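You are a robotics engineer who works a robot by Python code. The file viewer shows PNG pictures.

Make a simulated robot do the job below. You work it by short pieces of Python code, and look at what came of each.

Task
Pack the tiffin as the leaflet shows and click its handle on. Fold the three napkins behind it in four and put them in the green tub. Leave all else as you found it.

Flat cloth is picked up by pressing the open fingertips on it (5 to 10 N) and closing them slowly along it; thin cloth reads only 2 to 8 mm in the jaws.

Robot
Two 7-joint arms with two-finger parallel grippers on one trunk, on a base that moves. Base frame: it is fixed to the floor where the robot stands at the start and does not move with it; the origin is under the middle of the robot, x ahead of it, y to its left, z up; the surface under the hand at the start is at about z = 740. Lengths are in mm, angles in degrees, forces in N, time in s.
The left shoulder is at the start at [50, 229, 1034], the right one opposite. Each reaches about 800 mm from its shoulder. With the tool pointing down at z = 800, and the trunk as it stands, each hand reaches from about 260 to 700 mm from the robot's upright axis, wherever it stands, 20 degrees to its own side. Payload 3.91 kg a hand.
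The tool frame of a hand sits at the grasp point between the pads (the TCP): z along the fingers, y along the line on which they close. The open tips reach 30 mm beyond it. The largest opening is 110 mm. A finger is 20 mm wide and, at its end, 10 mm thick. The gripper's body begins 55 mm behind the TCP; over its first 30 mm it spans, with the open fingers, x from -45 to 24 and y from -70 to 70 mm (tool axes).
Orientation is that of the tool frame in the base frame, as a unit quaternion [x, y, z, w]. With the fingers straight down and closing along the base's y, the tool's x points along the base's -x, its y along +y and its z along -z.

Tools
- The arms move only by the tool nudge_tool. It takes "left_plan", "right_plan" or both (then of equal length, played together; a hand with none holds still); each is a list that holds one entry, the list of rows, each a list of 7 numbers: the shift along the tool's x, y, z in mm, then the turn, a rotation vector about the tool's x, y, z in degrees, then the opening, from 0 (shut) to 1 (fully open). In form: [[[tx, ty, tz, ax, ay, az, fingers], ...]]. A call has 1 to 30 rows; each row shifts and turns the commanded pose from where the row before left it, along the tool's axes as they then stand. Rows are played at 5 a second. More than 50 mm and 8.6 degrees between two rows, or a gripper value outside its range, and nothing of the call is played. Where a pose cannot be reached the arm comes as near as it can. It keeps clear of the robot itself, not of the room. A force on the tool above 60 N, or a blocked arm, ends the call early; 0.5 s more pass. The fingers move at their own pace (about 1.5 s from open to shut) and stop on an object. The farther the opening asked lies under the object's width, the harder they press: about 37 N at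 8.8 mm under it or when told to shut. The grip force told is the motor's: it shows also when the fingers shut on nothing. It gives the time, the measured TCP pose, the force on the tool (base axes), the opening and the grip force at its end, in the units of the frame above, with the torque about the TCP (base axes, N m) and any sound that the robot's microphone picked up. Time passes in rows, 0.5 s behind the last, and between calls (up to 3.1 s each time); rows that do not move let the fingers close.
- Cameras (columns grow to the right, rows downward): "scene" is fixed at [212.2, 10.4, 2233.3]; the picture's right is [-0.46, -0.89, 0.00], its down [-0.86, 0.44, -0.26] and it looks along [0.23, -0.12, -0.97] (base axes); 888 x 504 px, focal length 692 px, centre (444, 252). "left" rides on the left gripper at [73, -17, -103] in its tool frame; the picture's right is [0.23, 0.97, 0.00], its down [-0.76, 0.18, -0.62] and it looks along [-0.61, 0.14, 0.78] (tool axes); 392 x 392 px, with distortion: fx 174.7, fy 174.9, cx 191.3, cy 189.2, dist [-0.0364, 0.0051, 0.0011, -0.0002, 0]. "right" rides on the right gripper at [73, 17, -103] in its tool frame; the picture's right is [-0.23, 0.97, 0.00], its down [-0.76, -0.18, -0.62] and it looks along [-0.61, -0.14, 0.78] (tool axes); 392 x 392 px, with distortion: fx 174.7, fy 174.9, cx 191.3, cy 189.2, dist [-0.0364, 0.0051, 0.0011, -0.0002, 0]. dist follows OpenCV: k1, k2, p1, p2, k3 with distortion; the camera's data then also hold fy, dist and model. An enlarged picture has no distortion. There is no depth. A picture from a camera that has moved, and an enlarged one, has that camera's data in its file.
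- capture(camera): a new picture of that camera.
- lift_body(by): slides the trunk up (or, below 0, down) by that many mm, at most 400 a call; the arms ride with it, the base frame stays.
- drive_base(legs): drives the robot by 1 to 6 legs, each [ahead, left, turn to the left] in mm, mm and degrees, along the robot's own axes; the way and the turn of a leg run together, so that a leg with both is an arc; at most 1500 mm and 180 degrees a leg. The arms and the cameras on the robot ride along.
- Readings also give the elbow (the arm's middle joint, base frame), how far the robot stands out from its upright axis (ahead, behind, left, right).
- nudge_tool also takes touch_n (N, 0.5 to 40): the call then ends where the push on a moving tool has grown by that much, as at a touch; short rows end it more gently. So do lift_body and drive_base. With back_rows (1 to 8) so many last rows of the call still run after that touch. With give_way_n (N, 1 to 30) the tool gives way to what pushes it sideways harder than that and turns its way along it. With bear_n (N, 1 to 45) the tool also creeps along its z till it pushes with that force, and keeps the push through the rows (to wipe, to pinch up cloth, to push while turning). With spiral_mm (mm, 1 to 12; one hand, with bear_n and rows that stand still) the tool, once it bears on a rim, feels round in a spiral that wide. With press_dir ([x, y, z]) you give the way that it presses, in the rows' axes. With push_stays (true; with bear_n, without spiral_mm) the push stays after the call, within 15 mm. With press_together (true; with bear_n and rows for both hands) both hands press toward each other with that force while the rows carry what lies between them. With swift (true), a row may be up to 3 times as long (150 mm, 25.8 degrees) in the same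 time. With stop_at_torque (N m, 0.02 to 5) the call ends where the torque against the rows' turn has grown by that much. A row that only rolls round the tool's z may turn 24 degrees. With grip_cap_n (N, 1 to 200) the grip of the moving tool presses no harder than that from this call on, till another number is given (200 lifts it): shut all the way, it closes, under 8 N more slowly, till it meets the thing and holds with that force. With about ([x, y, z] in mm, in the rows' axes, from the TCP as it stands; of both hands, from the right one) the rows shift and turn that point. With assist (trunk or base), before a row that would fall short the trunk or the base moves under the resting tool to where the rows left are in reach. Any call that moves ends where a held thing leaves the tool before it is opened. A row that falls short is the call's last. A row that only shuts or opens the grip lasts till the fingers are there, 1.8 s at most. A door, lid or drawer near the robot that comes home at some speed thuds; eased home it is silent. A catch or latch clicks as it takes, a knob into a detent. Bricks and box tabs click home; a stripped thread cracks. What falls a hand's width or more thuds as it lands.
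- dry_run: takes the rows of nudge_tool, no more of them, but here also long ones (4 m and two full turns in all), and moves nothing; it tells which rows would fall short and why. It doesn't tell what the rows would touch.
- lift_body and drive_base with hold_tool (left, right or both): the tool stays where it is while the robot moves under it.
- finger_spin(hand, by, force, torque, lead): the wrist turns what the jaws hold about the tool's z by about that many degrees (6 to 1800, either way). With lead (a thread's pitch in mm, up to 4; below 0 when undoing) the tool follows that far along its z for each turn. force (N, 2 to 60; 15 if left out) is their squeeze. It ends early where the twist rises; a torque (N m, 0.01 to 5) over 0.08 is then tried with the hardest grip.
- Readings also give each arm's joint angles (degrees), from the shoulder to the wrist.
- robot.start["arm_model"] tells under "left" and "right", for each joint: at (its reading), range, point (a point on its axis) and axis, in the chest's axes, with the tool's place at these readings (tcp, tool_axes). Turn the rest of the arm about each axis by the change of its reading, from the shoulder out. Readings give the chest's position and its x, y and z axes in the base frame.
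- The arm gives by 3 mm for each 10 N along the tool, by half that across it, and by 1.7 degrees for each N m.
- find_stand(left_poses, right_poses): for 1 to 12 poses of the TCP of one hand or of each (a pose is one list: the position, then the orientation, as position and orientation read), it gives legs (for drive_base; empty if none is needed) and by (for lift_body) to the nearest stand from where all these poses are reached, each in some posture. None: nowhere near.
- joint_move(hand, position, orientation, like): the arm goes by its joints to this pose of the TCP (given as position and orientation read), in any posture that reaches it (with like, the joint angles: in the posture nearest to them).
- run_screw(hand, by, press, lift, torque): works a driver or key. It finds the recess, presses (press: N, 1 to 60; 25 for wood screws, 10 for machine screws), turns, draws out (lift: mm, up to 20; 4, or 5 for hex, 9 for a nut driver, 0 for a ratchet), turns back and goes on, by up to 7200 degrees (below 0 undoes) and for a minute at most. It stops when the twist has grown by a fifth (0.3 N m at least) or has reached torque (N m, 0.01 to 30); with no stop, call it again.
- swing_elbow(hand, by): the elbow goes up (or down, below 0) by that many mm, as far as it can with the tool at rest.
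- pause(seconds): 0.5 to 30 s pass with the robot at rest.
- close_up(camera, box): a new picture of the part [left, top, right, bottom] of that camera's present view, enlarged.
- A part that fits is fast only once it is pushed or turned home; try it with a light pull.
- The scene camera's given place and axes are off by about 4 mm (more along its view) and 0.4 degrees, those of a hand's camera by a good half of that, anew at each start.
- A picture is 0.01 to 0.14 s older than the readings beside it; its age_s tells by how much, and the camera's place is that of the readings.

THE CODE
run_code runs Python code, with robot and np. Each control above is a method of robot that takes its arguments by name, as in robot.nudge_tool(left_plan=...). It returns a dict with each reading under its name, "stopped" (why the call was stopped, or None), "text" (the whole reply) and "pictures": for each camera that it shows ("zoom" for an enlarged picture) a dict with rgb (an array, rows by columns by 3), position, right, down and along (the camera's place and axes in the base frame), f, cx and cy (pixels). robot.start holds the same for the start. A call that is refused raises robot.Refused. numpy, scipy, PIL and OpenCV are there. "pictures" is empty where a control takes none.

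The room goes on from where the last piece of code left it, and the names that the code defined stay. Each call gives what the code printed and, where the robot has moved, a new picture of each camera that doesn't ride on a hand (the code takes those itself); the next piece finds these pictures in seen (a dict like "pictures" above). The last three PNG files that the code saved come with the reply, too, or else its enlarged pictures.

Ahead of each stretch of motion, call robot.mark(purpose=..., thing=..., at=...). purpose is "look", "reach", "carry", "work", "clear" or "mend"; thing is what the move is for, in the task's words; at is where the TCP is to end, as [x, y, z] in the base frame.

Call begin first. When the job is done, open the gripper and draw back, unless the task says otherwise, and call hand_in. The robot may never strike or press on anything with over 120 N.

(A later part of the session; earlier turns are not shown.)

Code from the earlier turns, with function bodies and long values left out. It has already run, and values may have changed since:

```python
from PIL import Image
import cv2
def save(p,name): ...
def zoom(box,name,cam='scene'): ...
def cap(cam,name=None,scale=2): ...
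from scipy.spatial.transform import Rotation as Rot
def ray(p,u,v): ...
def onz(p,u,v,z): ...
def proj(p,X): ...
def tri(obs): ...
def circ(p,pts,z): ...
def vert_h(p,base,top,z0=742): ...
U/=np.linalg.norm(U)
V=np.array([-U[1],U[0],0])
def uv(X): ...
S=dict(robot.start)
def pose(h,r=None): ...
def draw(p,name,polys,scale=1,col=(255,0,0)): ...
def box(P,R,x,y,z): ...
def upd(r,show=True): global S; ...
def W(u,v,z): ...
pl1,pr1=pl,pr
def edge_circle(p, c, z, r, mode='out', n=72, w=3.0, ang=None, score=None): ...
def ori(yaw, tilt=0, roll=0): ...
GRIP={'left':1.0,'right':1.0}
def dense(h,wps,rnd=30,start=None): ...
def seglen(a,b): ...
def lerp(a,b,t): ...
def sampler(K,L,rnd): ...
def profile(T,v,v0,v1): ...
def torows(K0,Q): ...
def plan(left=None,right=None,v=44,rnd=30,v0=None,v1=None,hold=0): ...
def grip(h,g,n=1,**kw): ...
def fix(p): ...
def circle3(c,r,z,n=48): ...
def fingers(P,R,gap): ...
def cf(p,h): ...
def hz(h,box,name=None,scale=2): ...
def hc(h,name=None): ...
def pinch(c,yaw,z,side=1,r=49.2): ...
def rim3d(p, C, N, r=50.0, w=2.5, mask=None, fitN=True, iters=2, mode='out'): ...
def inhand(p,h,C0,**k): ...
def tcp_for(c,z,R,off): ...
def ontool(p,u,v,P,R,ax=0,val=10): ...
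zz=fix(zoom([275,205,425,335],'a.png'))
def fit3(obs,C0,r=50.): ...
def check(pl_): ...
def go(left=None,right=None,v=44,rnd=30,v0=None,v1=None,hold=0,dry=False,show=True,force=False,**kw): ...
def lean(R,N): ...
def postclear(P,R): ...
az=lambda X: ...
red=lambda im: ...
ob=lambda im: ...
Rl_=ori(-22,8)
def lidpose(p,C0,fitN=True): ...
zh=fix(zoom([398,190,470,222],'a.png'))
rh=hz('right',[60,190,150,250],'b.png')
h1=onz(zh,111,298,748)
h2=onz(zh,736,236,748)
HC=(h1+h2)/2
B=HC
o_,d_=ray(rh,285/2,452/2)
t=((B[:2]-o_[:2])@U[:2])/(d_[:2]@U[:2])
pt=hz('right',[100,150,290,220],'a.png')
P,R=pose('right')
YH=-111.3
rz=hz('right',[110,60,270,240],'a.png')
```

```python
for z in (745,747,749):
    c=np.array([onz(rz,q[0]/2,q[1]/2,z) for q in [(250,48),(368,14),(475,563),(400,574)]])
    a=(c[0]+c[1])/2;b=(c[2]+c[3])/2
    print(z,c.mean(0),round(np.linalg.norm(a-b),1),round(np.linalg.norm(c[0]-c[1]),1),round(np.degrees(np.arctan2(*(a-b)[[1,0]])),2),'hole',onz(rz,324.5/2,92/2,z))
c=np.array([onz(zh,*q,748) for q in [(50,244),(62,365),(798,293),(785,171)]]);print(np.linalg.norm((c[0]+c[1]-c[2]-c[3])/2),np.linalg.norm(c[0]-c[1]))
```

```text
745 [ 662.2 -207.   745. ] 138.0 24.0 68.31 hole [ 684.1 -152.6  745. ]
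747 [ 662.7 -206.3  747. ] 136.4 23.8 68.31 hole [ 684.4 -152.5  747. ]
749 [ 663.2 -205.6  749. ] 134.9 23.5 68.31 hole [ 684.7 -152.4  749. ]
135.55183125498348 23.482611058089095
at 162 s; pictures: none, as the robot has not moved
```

```python
YH=-111.7
r=go(right=[([663,-206,803],ori(YH),0.27),([663,-206,780],)],v=14,v1=4,rnd=6,show=False)
r=grip('right',0.0)
P,R=pose('right')
rz=hz('right',[110,20,270,200],'a.png')
```

```text
stopped: None | t 164.1
left [716.9 282.4 964.1] uv [559.9 529.4 964.1] F [0.2, 0.4, -0.2] gap 44.9 gf 0.0 elb [ 346.3  696.6 1024.1]
right [ 663.3 -206.2  779.7] uv [692.3  56.  779.7] F [0.0, -0.1, 0.4] gap 23.0 gf 36.7 elb [ 465.4 -138.4  995.1]
right joints allow a turn about the tool's z of: [220.0, -120.0]
at 164 s; pictures: scene, a.png
```

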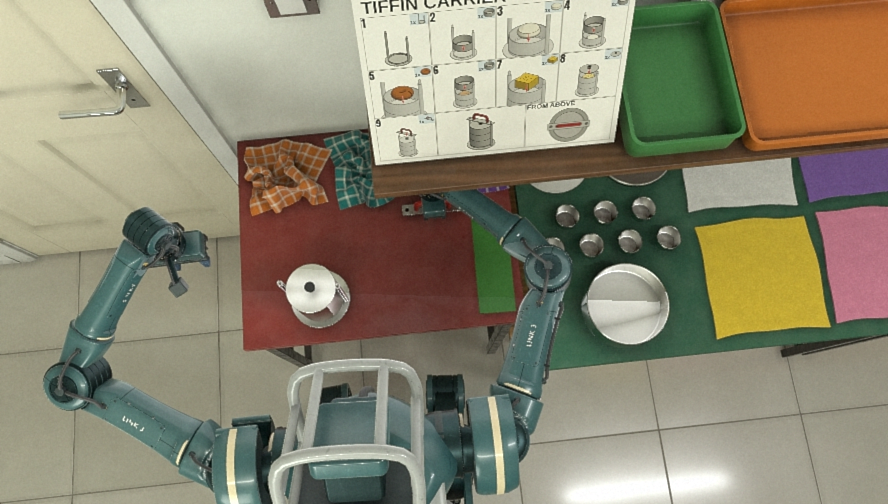

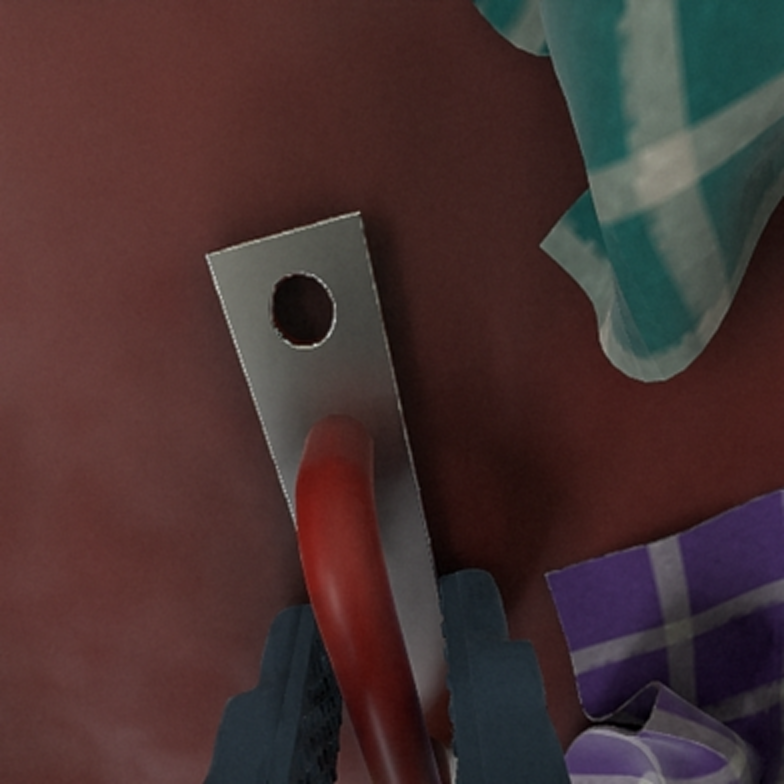

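```python
robot.mark(purpose='mend',thing='handle',at=[663.2,-206.2,785])
r=upd(robot.nudge_tool(right_plan=[[[0,0,0,0,0,0,0.26],[0,0,-5,0,0,0,0.26],[0,0,0,0,0,0,0.26],[0,0,0,0,0,0,0.0]]]));GRIP['right']=0.0
P,R=pose('right')
rz=hz('right',[110,20,270,200],'a.png')
```

```text
stopped: None | t 165.9
left [716.9 282.4 964. ] uv [559.9 529.4 964. ] F [0.3, 0.6, -0.2] gap 44.9 gf 0.1 elb [ 346.3  696.6 1024.1]
right [ 662.9 -206.1  784.7] uv [691.9  56.  784.7] F [0.2, -0.4, -0.4] gap 10.8 gf 37.1 elb [ 464.  -138.8 1000.9]
right joints allow a turn about the tool's z of: [220.0, -120.0]
at 166 s; pictures: scene, a.png
```

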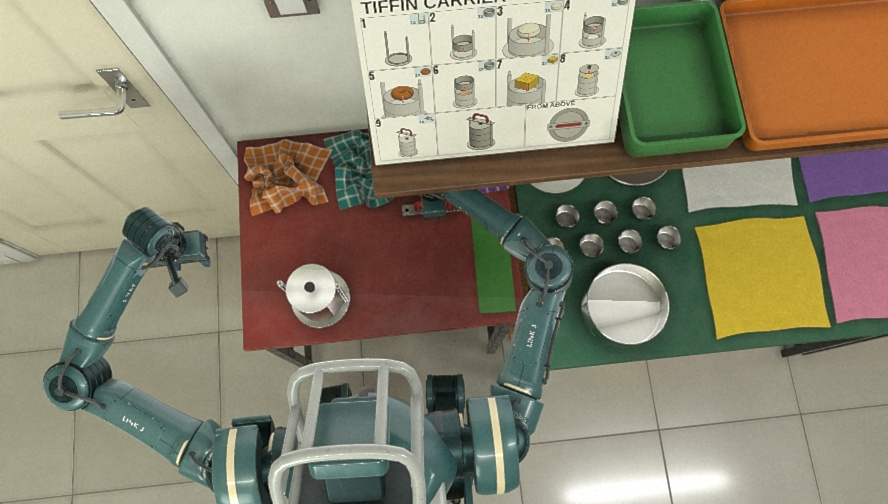

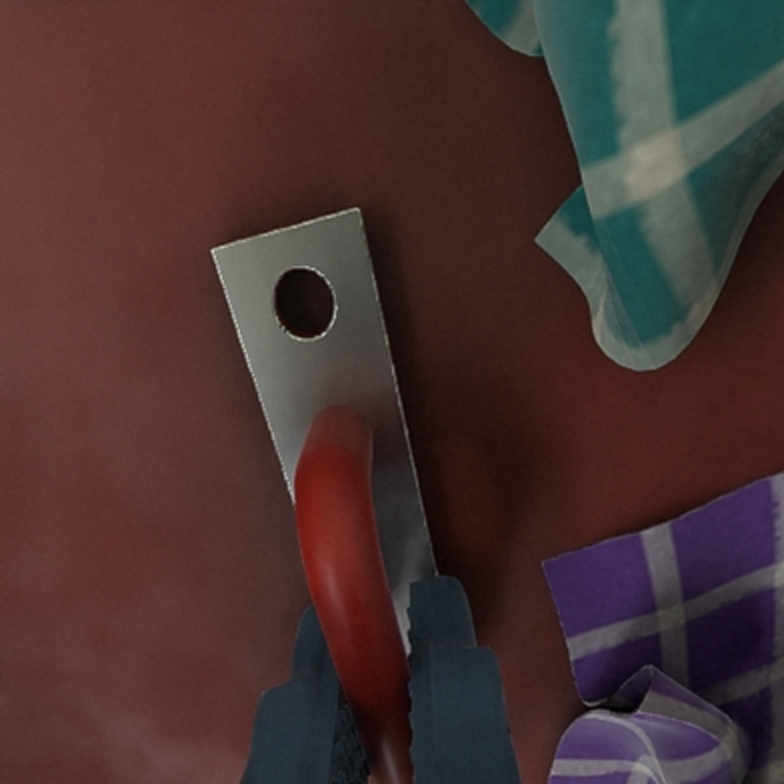

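```python
def hole_tool(p,uvs,P,R,zt): return [ontool(p,q[0]/2,q[1]/2,P,R,2,zt) for q in uvs]
for zt_ in (34,35,36,37):
    a=hole_tool(rz,[(305.5,303),(212,250),(358,208),(295,500),(437,575)],P,R,zt_);print(zt_,a[0],round(np.linalg.norm(a[1]-a[2]),2),a[1:])
YF=-120.6
robot.mark(purpose='carry',thing='handle',at=[594.5,105.3,925])
r=go(right=[(P+[0,0,28],ori(YH)),(W(540,70,822),),(W(520,110,958),ori(-114)),([594.5,105.3,958],ori(YF)),([594.5,105.3,948],)],v=32,rnd=30,v0=8)
P,R=pose('right')
rz=hz('right',[110,20,270,200],'a.png')
lz=hz('left',[0,20,120,140],'b.png')
```

```text
34 [58.4  0.3 34. ] 23.37 [array([ 68.5, -11.6,  34. ]), array([68.4, 11.7, 34. ]), array([ 28.1, -11.4,  34. ]), array([ 7. , 11.6, 34. ])]
35 [58.3  0.1 35. ] 23.54 [array([ 68.5, -11.9,  35. ]), array([68.4, 11.7, 35. ]), array([ 27.8, -11.7,  35. ]), array([ 6.5, 11.5, 35. ])]
36 [58.2  0.  36. ] 23.71 [array([ 68.4, -12.1,  36. ]), array([68.3, 11.6, 36. ]), array([ 27.5, -11.9,  36. ]), array([ 6. , 11.4, 36. ])]
37 [58.1 -0.1 37. ] 23.89 [array([ 68.4, -12.3,  37. ]), array([68.3, 11.6, 37. ]), array([ 27.1, -12.1,  37. ]), array([ 5.5, 11.4, 37. ])]
stopped: None | t 170.3
left [717.  282.3 964. ] uv [560.  529.3 964. ] F [0.3, 0.6, 0.0] gap 44.9 gf 0.0 elb [ 346.3  696.6 1024.1]
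right [594.7 105.  950.9] uv [512.6 319.2 950.9] F [0.1, -0.5, -0.6] gap 10.8 gf 37.8 elb [ 456.8   24.3 1110.8]
right joints allow a turn about the tool's z of: [200.0, -170.0]
at 170 s; pictures: scene, a.png, b.png
```

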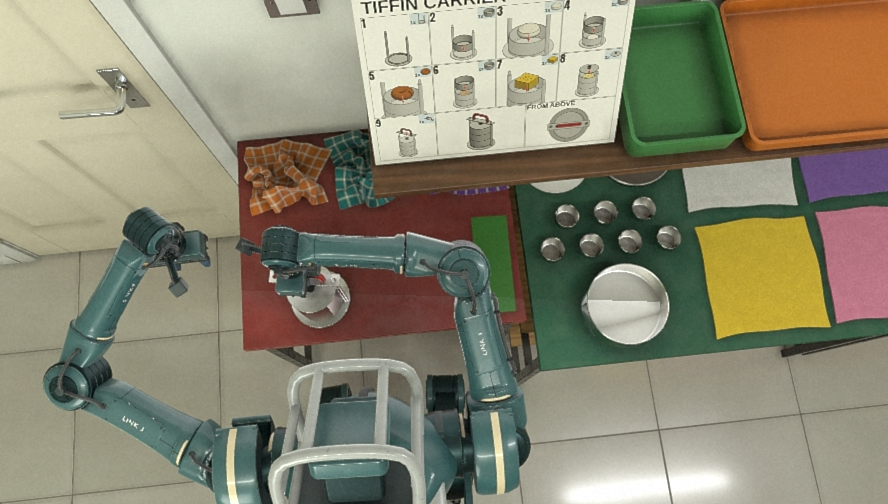

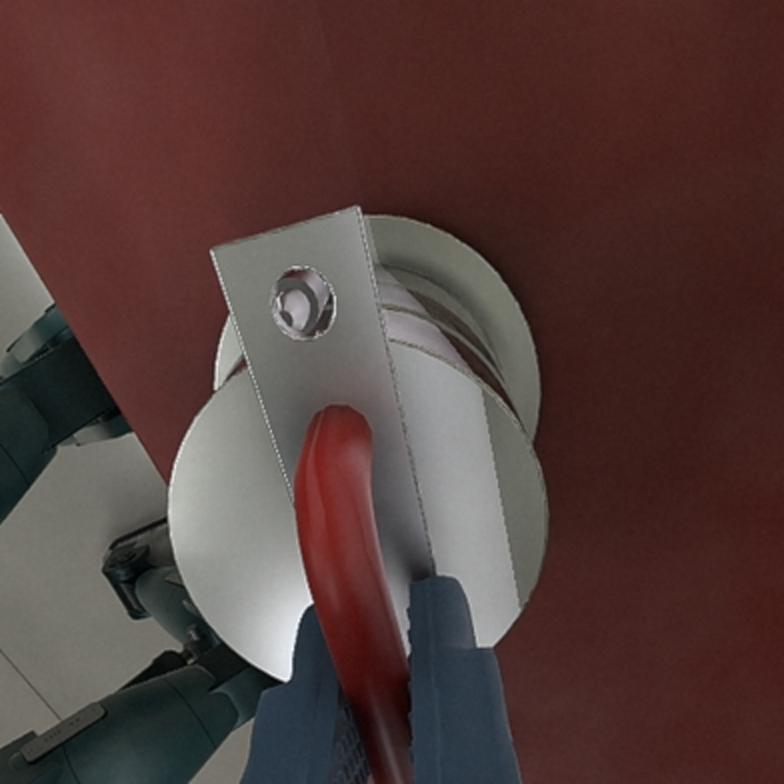

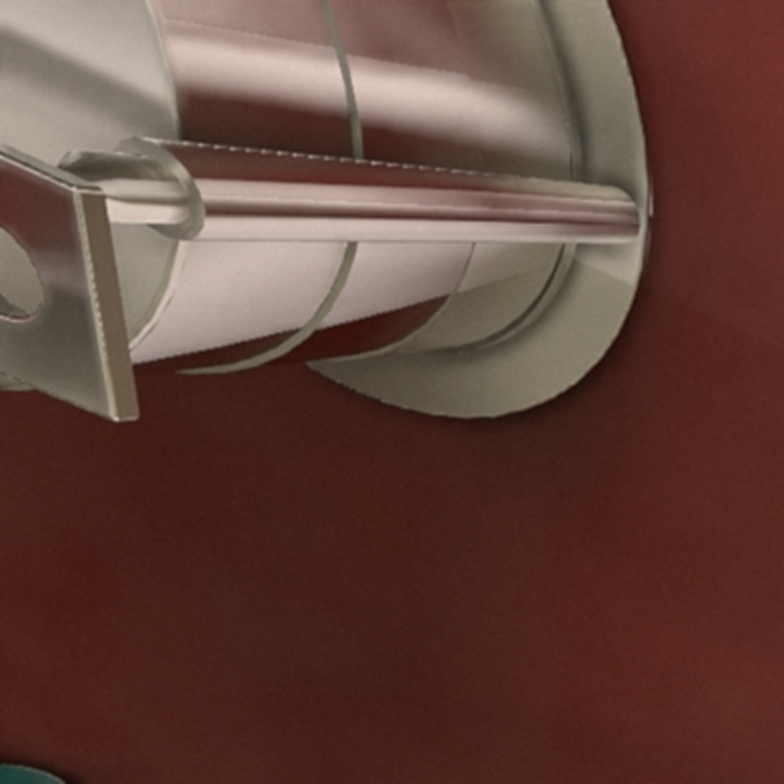

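```python
ph=hz('right',[150,68,190,108],'a.png')
zs=fix(zoom([262,255,362,330],'b.png'))
print(Rot.from_matrix(R.T@ori(YF)).as_rotvec(degrees=True))
```

```text
[-0.1 -0.3 -0.1]
at 170 s; pictures: a.png, b.png
```

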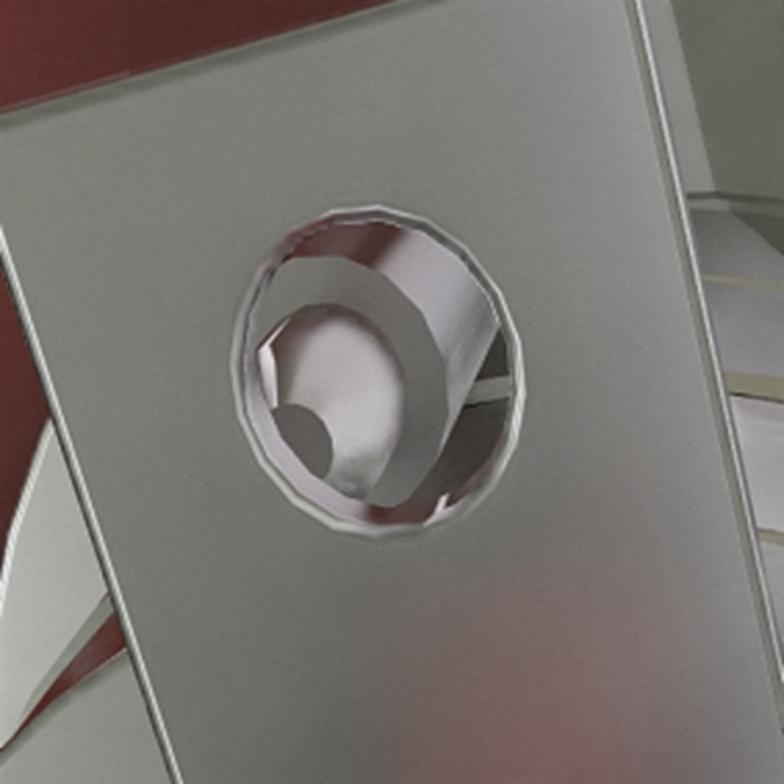

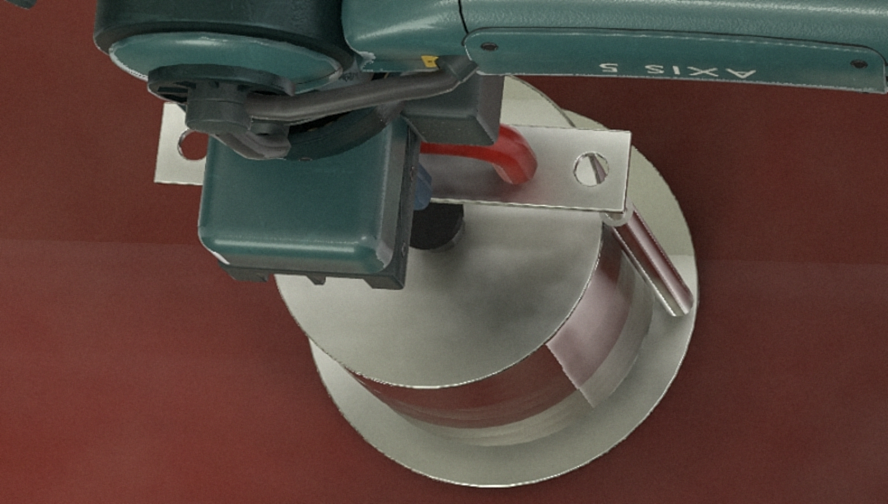

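```python
zb=P[2]-35
H=onz(ph,378/2,371/2,zb);print('hole',H)
for z in (897,899,901): print('tip',onz(ph,298/2,443/2,z))
for z in (885,887): print('shoulder',circ(ph,np.array([(330,256),(410,300),(447,390),(435,470),(395,505)])/2,z))
a=onz(zs,195,145,zb);b=onz(zs,591,169,zb);print('scene holes',a,b,np.degrees(np.arctan2(*(a-b)[[1,0]])))
a=onz(zs,155,182,zb);b=onz(zs,626,211,zb);print('edge dir',np.degrees(np.arctan2(*(a-b)[[1,0]])))
print('near shoulder',onz(zs,618,211,886),'near base',onz(zs,680,306,746), 'earlier', vert_h(zz,(229,358),(167,298),744)[0],vert_h(zz,(432,369),(391,310),744)[0])
```

```text
hole [623.9 155.6 915.9]
tip [616.2 155.8 897. ]
tip [616.6 155.9 899. ]
tip [617.  155.9 901. ]
shoulder (array([616.4, 155.9]), np.float64(5.2), array([ 0. , -0. , -0.1,  0.1, -0.1]))
shoulder (array([616.7, 155.9]), np.float64(5.1), array([ 0. , -0. , -0.1,  0.1, -0.1]))
scene holes [625.8 154.7 915.9] [566.5  55.5 915.9] 59.165299451786645
edge dir 59.117340908367616
near shoulder [559.6  55.  886. ] near base [558.9  55.9 746. ] earlier [618.6 155.3 744. ] [560.3  56.1 744. ]
at 170 s; pictures: none, as the robot has not moved
```

```python
YF=-120.4
T=P+[-7.2,0.3,0]
r=go(right=[(np.r_[T[:2],947],ori(YF)),(np.r_[T[:2],937],)],v=5,v1=2,rnd=2,touch_n=3)
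P,R=pose('right')
ph=hz('right',[150,68,190,108],'a.png')
zs=fix(zoom([262,255,362,330],'b.png'))
lz=hz('left',[0,20,120,140],'c.png')
```

```text
stopped: None | t 171.9
left [716.9 282.4 964. ] uv [559.9 529.4 964. ] F [0.4, 0.4, 0.0] gap 44.9 gf 0.1 elb [ 346.3  696.6 1024.1]
right [587.8 104.4 936.8] uv [506.5 316.1 936.8] F [-0.2, 0.2, -1.0] gap 10.8 gf 36.7 elb [ 460.   19. 1106.]
right joints allow a turn about the tool's z of: [200.0, -180.0]
at 172 s; pictures: scene, a.png, b.png, c.png
```

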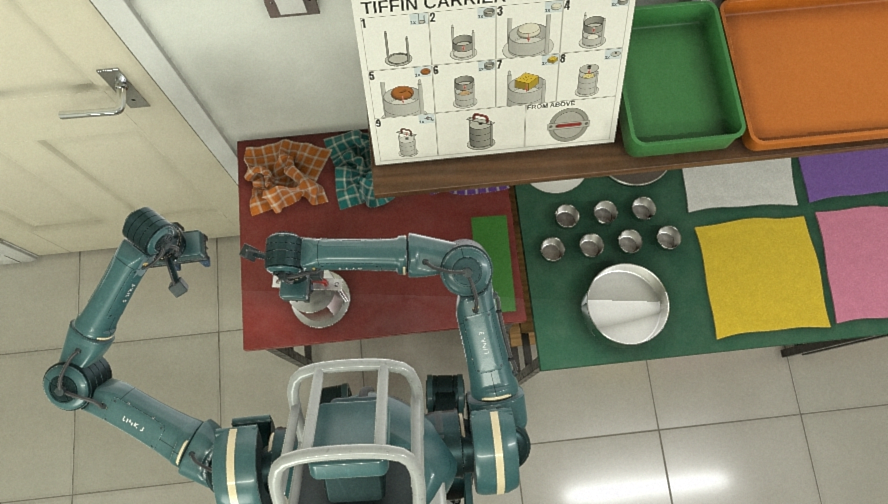

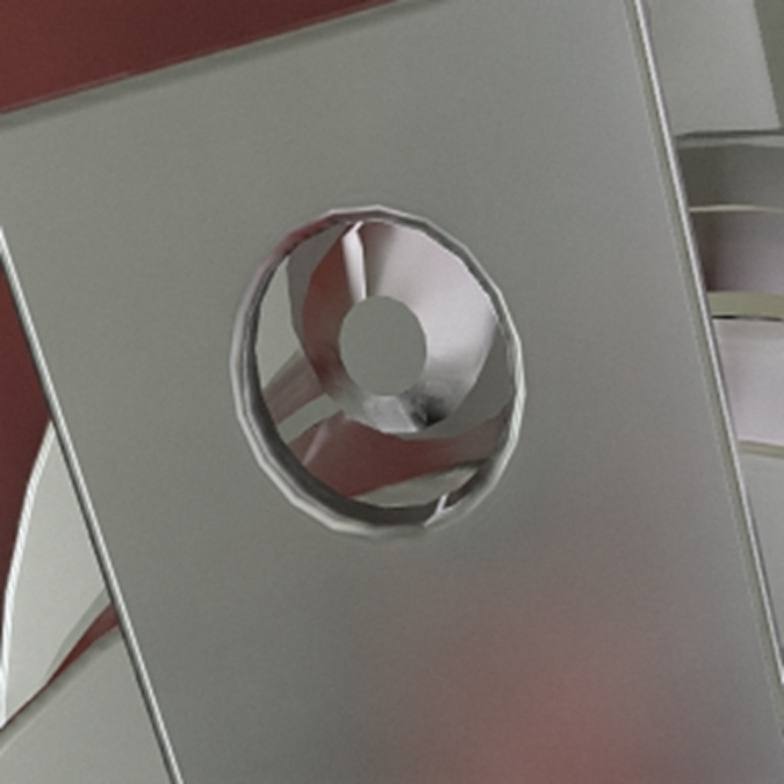

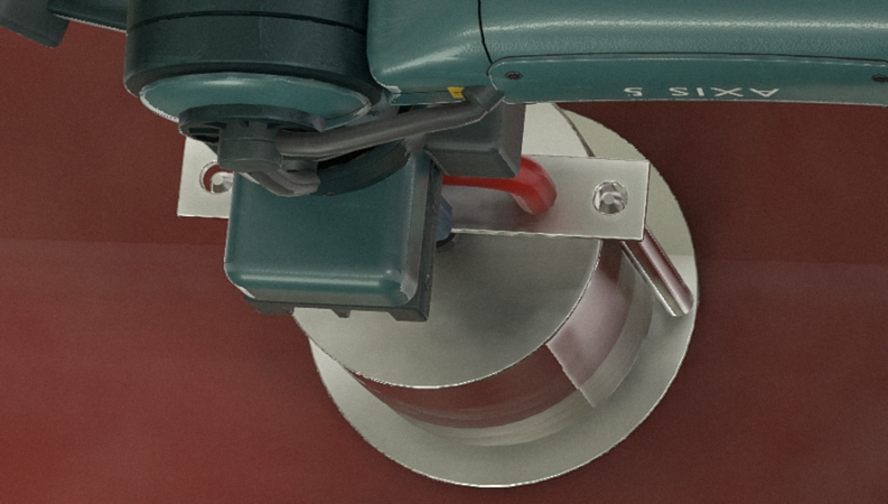

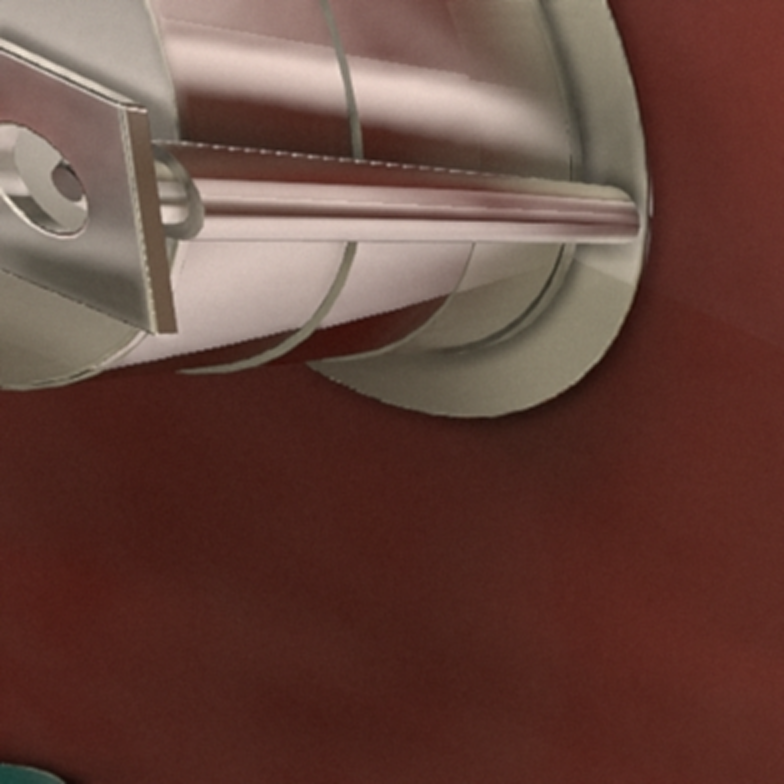

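```python
robot.mark(purpose='work',thing='handle',at=[588,104.8,924])
rows=[[0.5,0,2,0,0,0,0.0]]+[[0,0,2,0,0,0,0.0]]*3+[[0,0,1.2,0,0,0,0.0]]*13
r=upd(robot.nudge_tool(right_plan=[rows],touch_n=25))
print(r['right_wrist_torque'])
lz=hz('left',[0,20,120,140],'c.png')
zs=fix(zoom([262,255,362,330],'b.png'))
rz=hz('right',[110,20,270,200],'a.png')
```

```text
stopped: None | t 175.7
left [716.4 282.1 964.5] uv [559.5 528.9 964.5] F [0.2, 0.5, 0.2] gap 44.9 gf 0.1 elb [ 347.3  696.8 1024. ]
right [588.4 105.4 923.8] uv [506.6 317.2 923.8] F [3.1, 0.0, 22.1] gap 10.8 gf 36.8 elb [ 463.1   19.2 1100.1]
right joints allow a turn about the tool's z of: [200.0, -180.0] heard: snap
[-0.01, 0.03, 0.03]
at 176 s; pictures: scene, c.png, b.png, a.png
```

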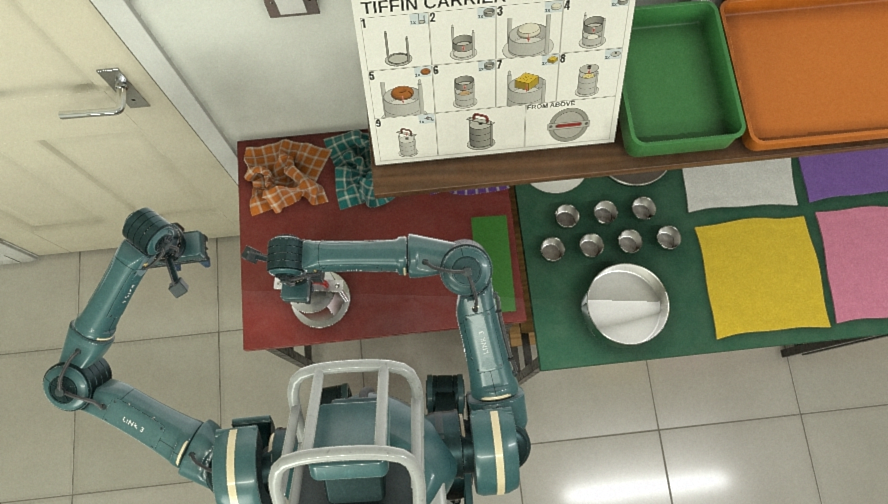

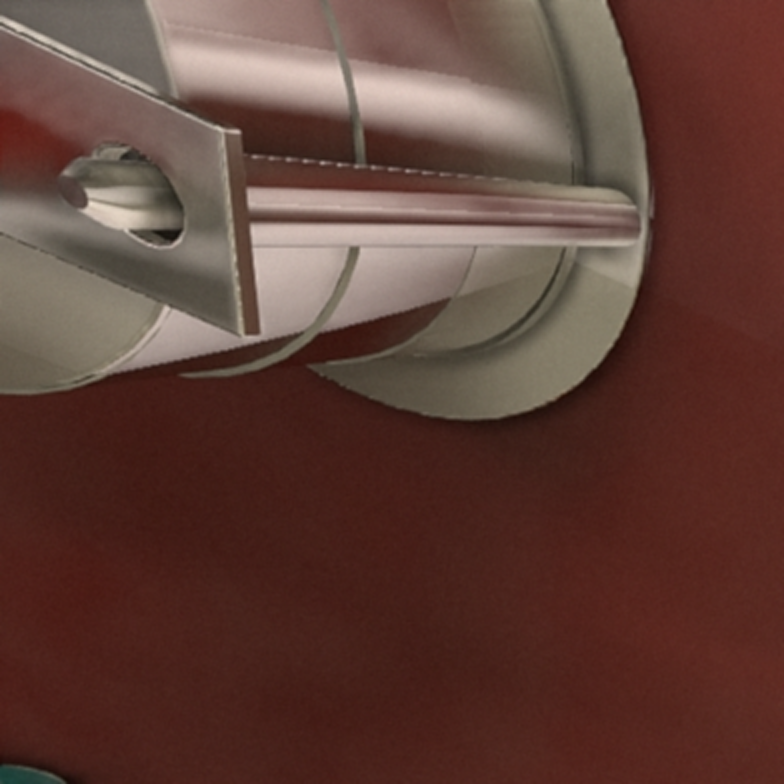

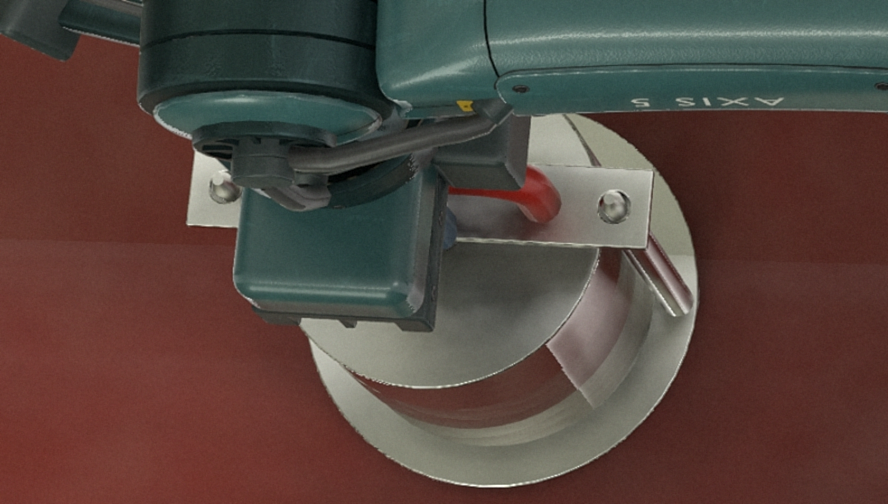

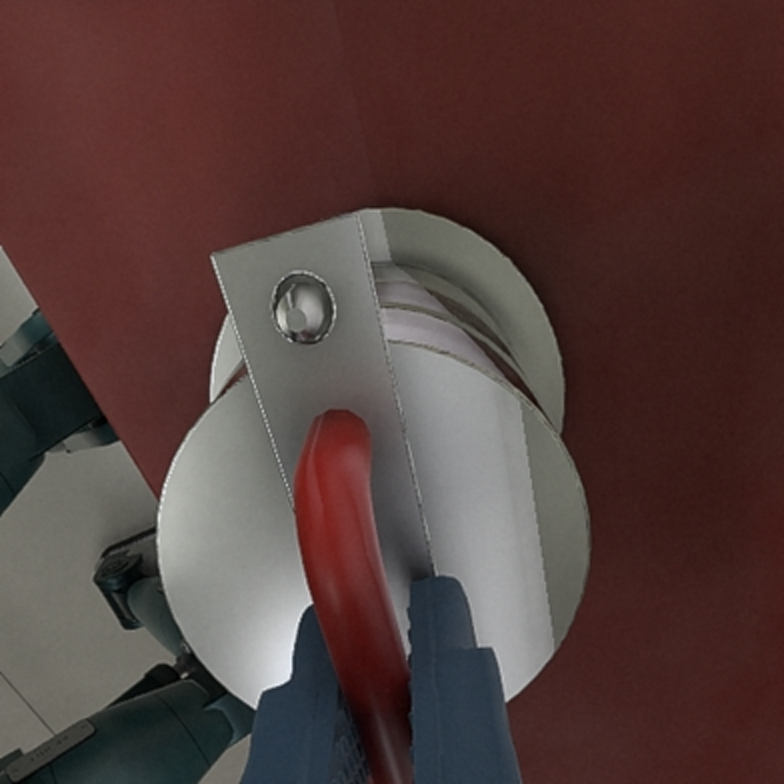

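```python
rows=[[0,0,-3,0,0,0,0.0]]*3+[[0,0,-1.5,0,0,0,0.0]]*4+[[0,0,0,0,0,0,0.0]]*3
r=upd(robot.nudge_tool(right_plan=[rows]))
lz=hz('left',[0,20,120,140],'c.png')
```

```text
stopped: None | t 177.8
left [717.4 281.9 964.4] uv [560.5 529.1 964.4] F [0.1, 0.4, 0.5] gap 44.9 gf 0.1 elb [ 347.5  695.7 1023.9]
right [588.4 105.  925.5] uv [506.8 316.9 925.5] F [0.1, 0.1, -8.5] gap 10.8 gf 36.8 elb [ 462.    19.8 1101. ]
right joints allow a turn about the tool's z of: [200.0, -180.0]
at 178 s; pictures: scene, c.png
```

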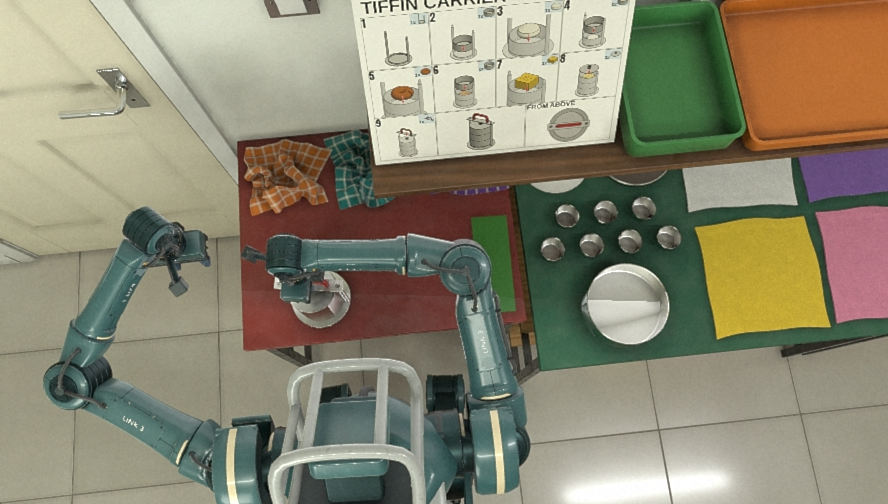

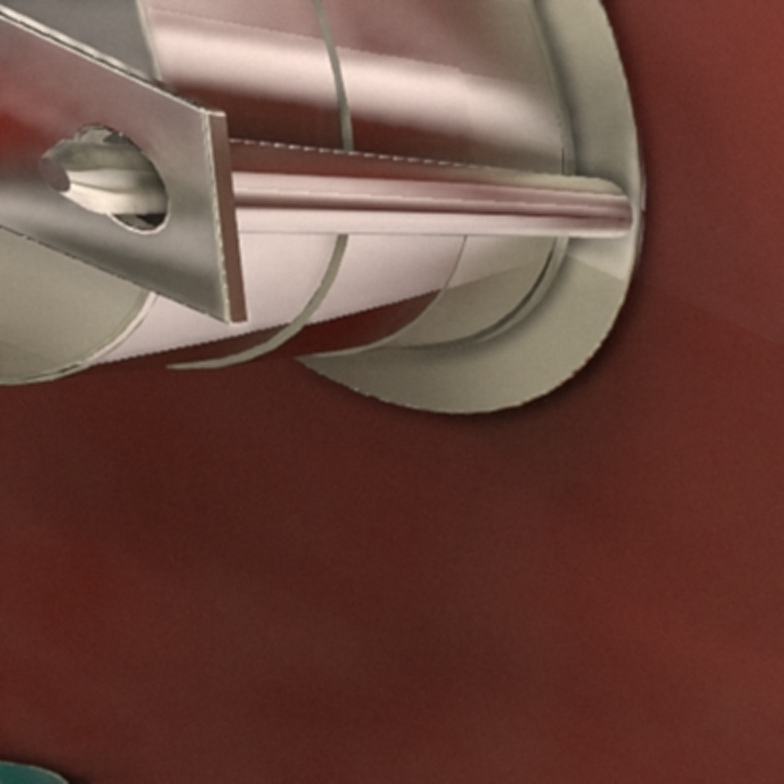

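```python
def topview(p,name,u0,u1,v0,v1,z=746,s=3,grid=50,ret=False):
    uu,vv=np.meshgrid(np.arange(u1,u0,-1/s),np.arange(v1,v0,-1/s),indexing='ij')
    X=uu[...,None]*U+vv[...,None]*V;X[...,2]=z
    Xf=X.reshape(-1,3);q=proj(p,Xf);q[((Xf-p['position'])@p['along'])<=20]=-100
    q=q.reshape(*uu.shape,2).astype(np.float32)
    im=cv2.remap(p['rgb'],q[...,0],q[...,1],cv2.INTER_CUBIC);raw=im.copy()
    if grid:
        for u in range(int(np.ceil(u0/grid)*grid),int(u1),grid):
            y=int((u1-u)*s);cv2.putText(im,str(u),(2,y-2),0,0.42,(255,255,0),1);cv2.line(im,(0,y),(12,y),(255,255,0),1)
            for v in range(int(np.ceil(v0/grid)*grid),int(v1),grid):
                cv2.drawMarker(im,(int((v1-v)*s),y),(255,255,0),cv2.MARKER_CROSS,7,1)
        for v in range(int(np.ceil(v0/grid)*grid),int(v1),grid):
            x=int((v1-v)*s);cv2.putText(im,str(v),(x+2,12),0,0.42,(255,255,0),1)
    if name: Image.fromarray(im).save(name)
    if ret: return raw,im
zo=fix(zoom([235,122,345,225],None or 'c.png'))
topview(zo,'a.png',680,920,250,510,s=4)
ztl=fix(zoom([315,122,405,215],'c.png'))
topview(ztl,'b.png',680,920,90,330,s=4)
topview(cf(pr1,'right'),'c.png',660,920,-120,500,s=2)
```

```text
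at 178 s; pictures: a.png, b.png, c.png
```

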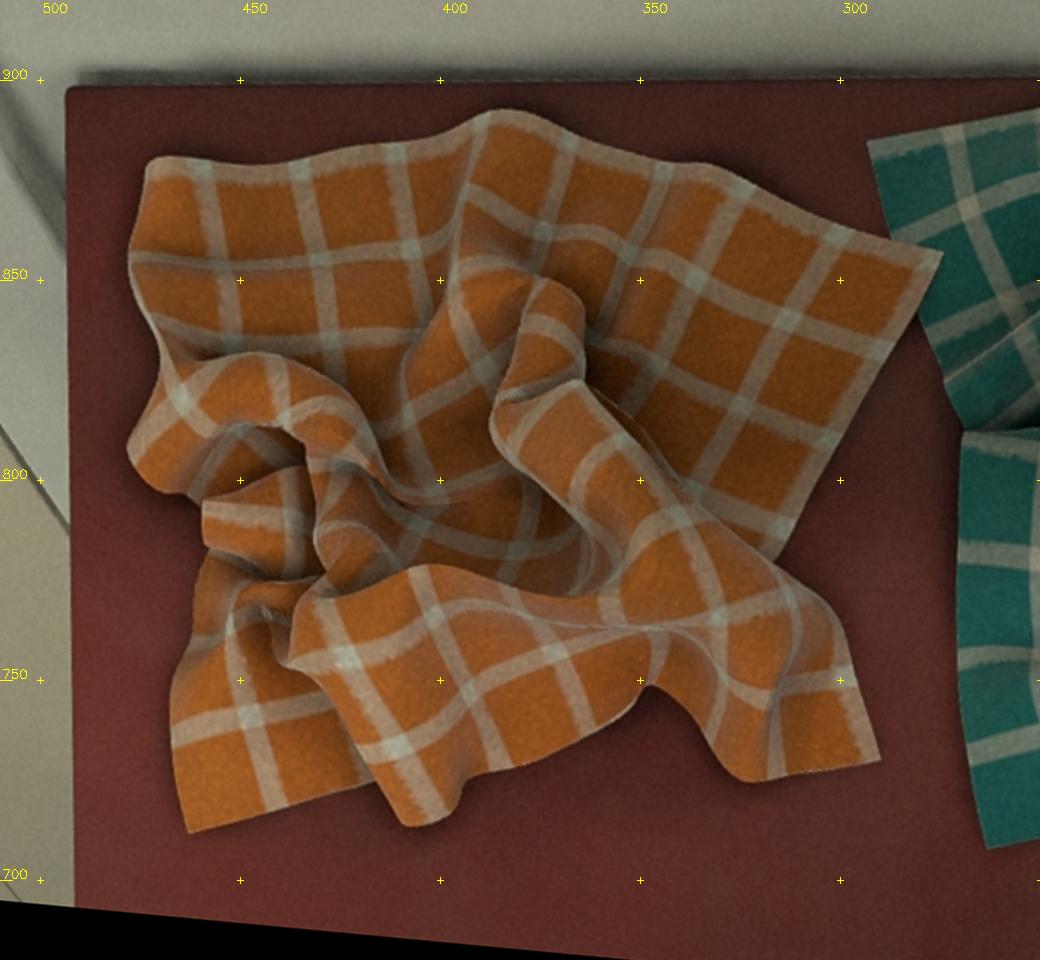

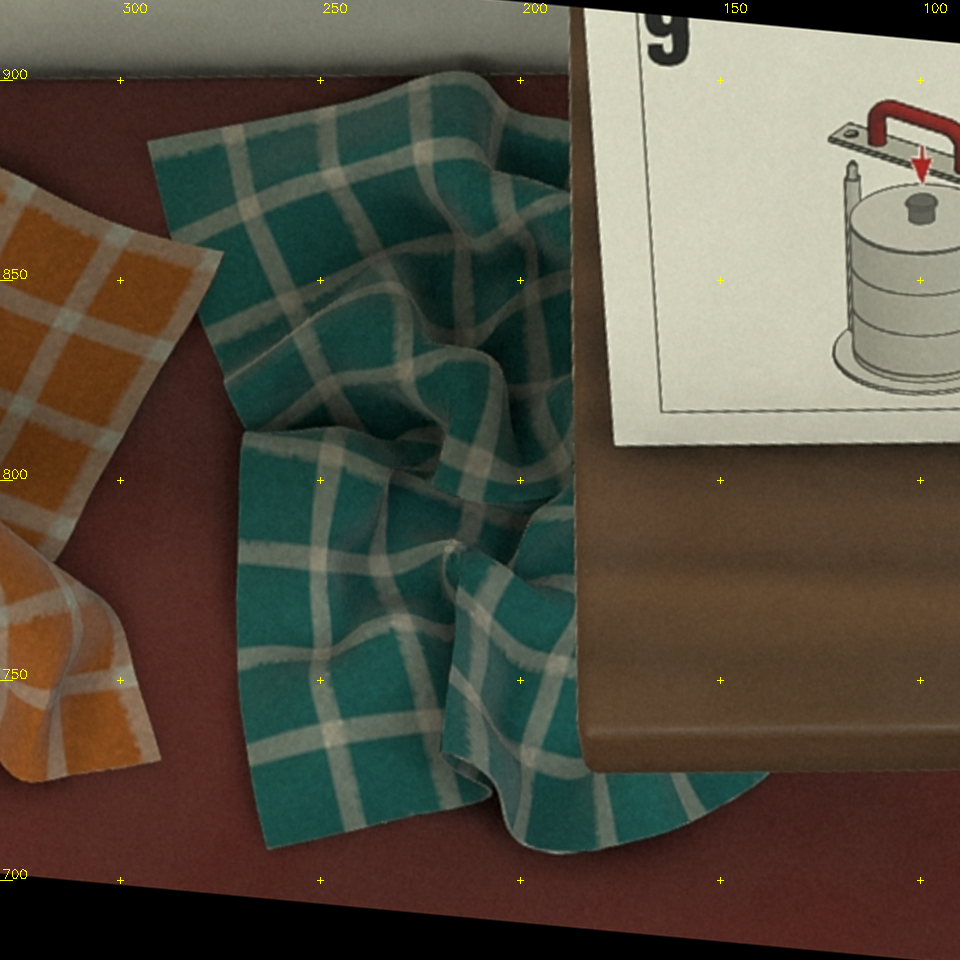

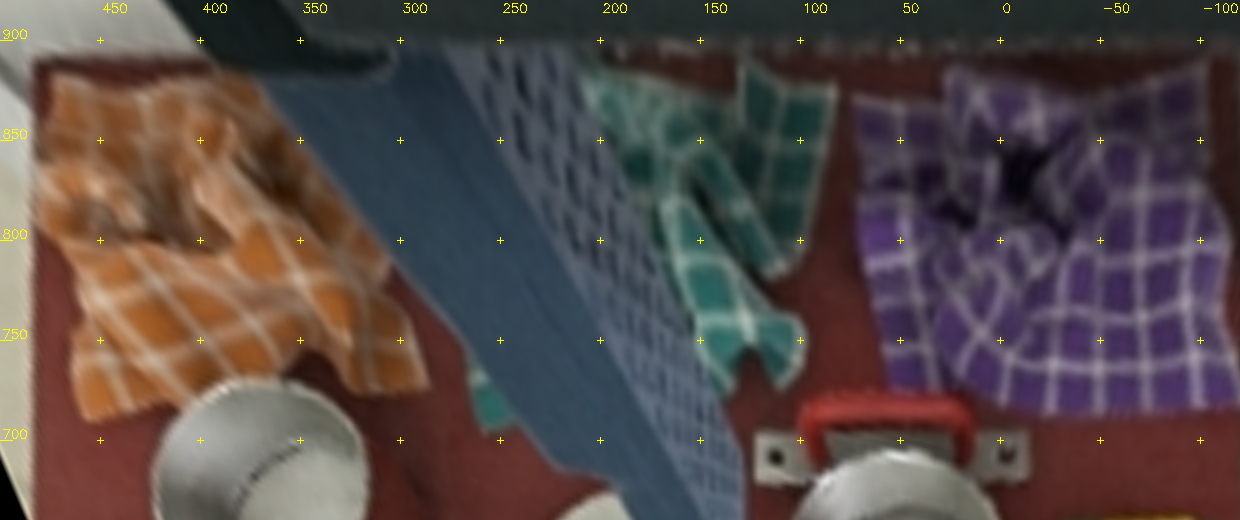

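```python
P,R=pose('right');Pl,Rl=pose('left')
D=W(-6,42,0)
robot.mark(purpose='carry',thing='tiffin',at=(P+D).tolist())
r=go(right=[(P+[0,0,7],R),(P+D+[0,0,7],)],left=[(Pl+W(20,5,0),Rl),(W(640,545,964),ori(-20))],v=22,rnd=5,v0=6,v1=5,show=False)
r=upd(robot.nudge_tool(right_plan=[[[0,0,2,0,0,0,0.0]]*8],touch_n=7))
P,R=pose('right')
robot.mark(purpose='clear',thing='handle',at=[P[0],P[1],975])
r=grip('right',0.3)
rz=hz('right',[110,20,270,200],'a.png')
```

```text
stopped: stopped in row 8 (right hand): the force on the tool changed by as much as was asked; the commanded pose now lies on the row's line, as far along as the tool got | t 181.8
left [797.7 267.8 963.6] uv [640.3 546.  963.6] F [0.3, 0.6, -0.1] gap 44.9 gf 0.0 elb [ 380.6  661.8 1053.9]
right [598.7 146.1 923.9] uv [501.  358.8 923.9] F [0.3, -0.5, -7.8] gap 10.8 gf 36.9 elb [ 454.6   62.  1097. ]
right joints allow a turn about the tool's z of: [190.0, -170.0] stopped in row 8 (right hand): the force on the tool changed by as much as was asked; the commanded pose now lies on the row's line, as far along as the tool got
stopped: None | t 182.3
left [797.5 267.8 963.9] uv [640.1 545.9 963.9] F [0.0, 0.3, -0.2] gap 44.9 gf 0.0 elb [ 380.6  661.8 1053.9]
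right [598.  146.5 924.4] uv [500.2 358.9 924.4] F [0.4, 0.2, 0.1] gap 32.9 gf 0.1 elb [ 454.6   62.  1097. ]
right joints allow a turn about the tool's z of: [190.0, -170.0]
at 182 s; pictures: scene, a.png
```

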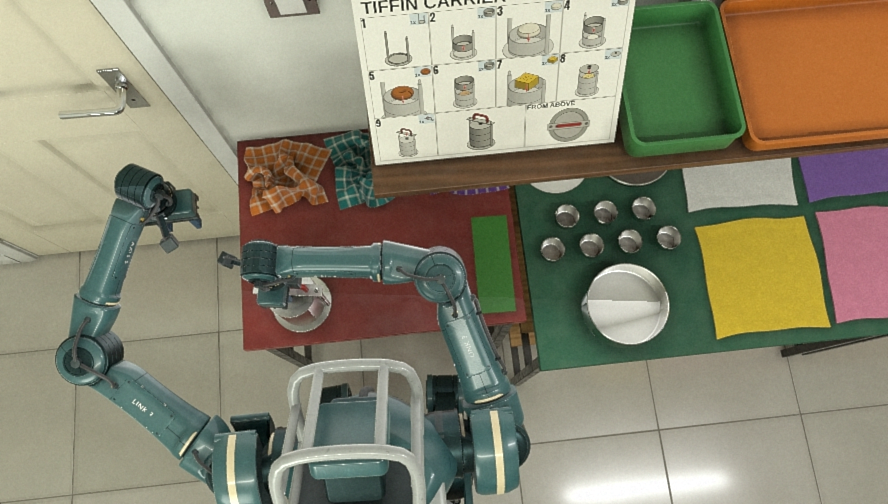

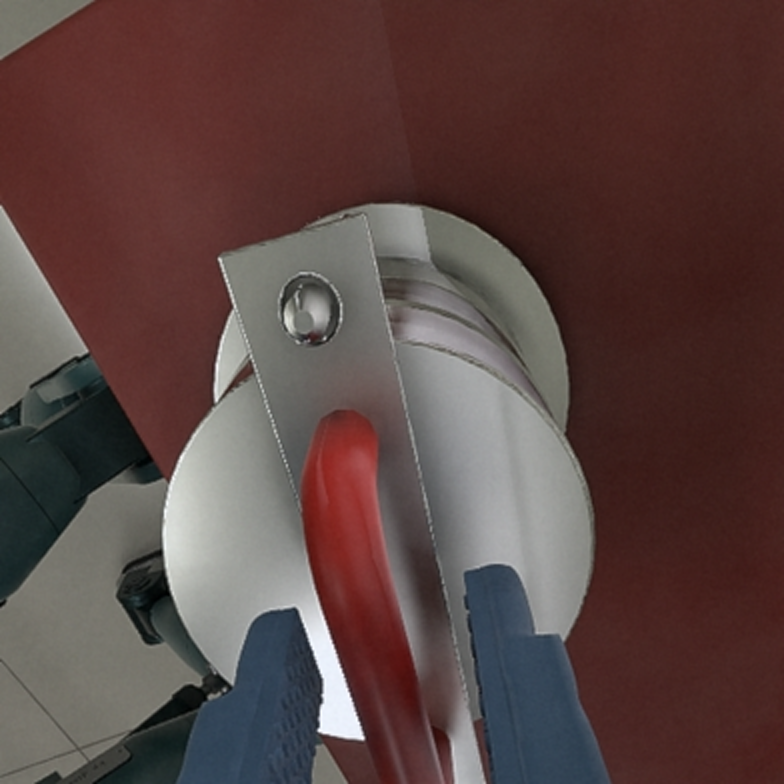

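```python
YU=-21.9
r=upd(robot.lift_body(by=60),False)
robot.mark(purpose='reach',thing='teal napkin',at=W(725,115,774).tolist())
r=go(right=[(W(505,230,980),ori(-90),0.33),(W(550,110,850),ori(-40),0.36),(W(690,105,828),ori(YU))],
     left=[(W(665,480,1010),ori(YU),0.4),(W(690,330,930),),(W(700,262,840),None,0.36)],rnd=35,v0=16,v=42)
lz=hz('left',[60,40,330,240]);rz=hz('right',[60,40,330,240])
topview(lz,'a.png',670,830,170,330,s=5)
topview(rz,'b.png',670,830,40,200,s=5)
pr=hc('right','c.png')
```

```text
stopped: None | t 187.5
left [746.5 -18.6 840.9] uv [699.6 261.1 840.9] F [0.0, 0.5, -0.3] gap 38.9 gf 0.0 elb [ 486.8  472.7 1045. ]
right [ 678.3 -159.8  828.4] uv [689.  104.7 828.4] F [0.3, 0.2, 0.3] gap 38.9 gf 0.0 elb [ 476.5 -108.  1037.9]
left joints allow a turn about the tool's z of: [40.0, -300.0] right joints allow a turn about the tool's z of: [300.0, -40.0]
at 187 s; pictures: scene, a.png, b.png, c.png
```

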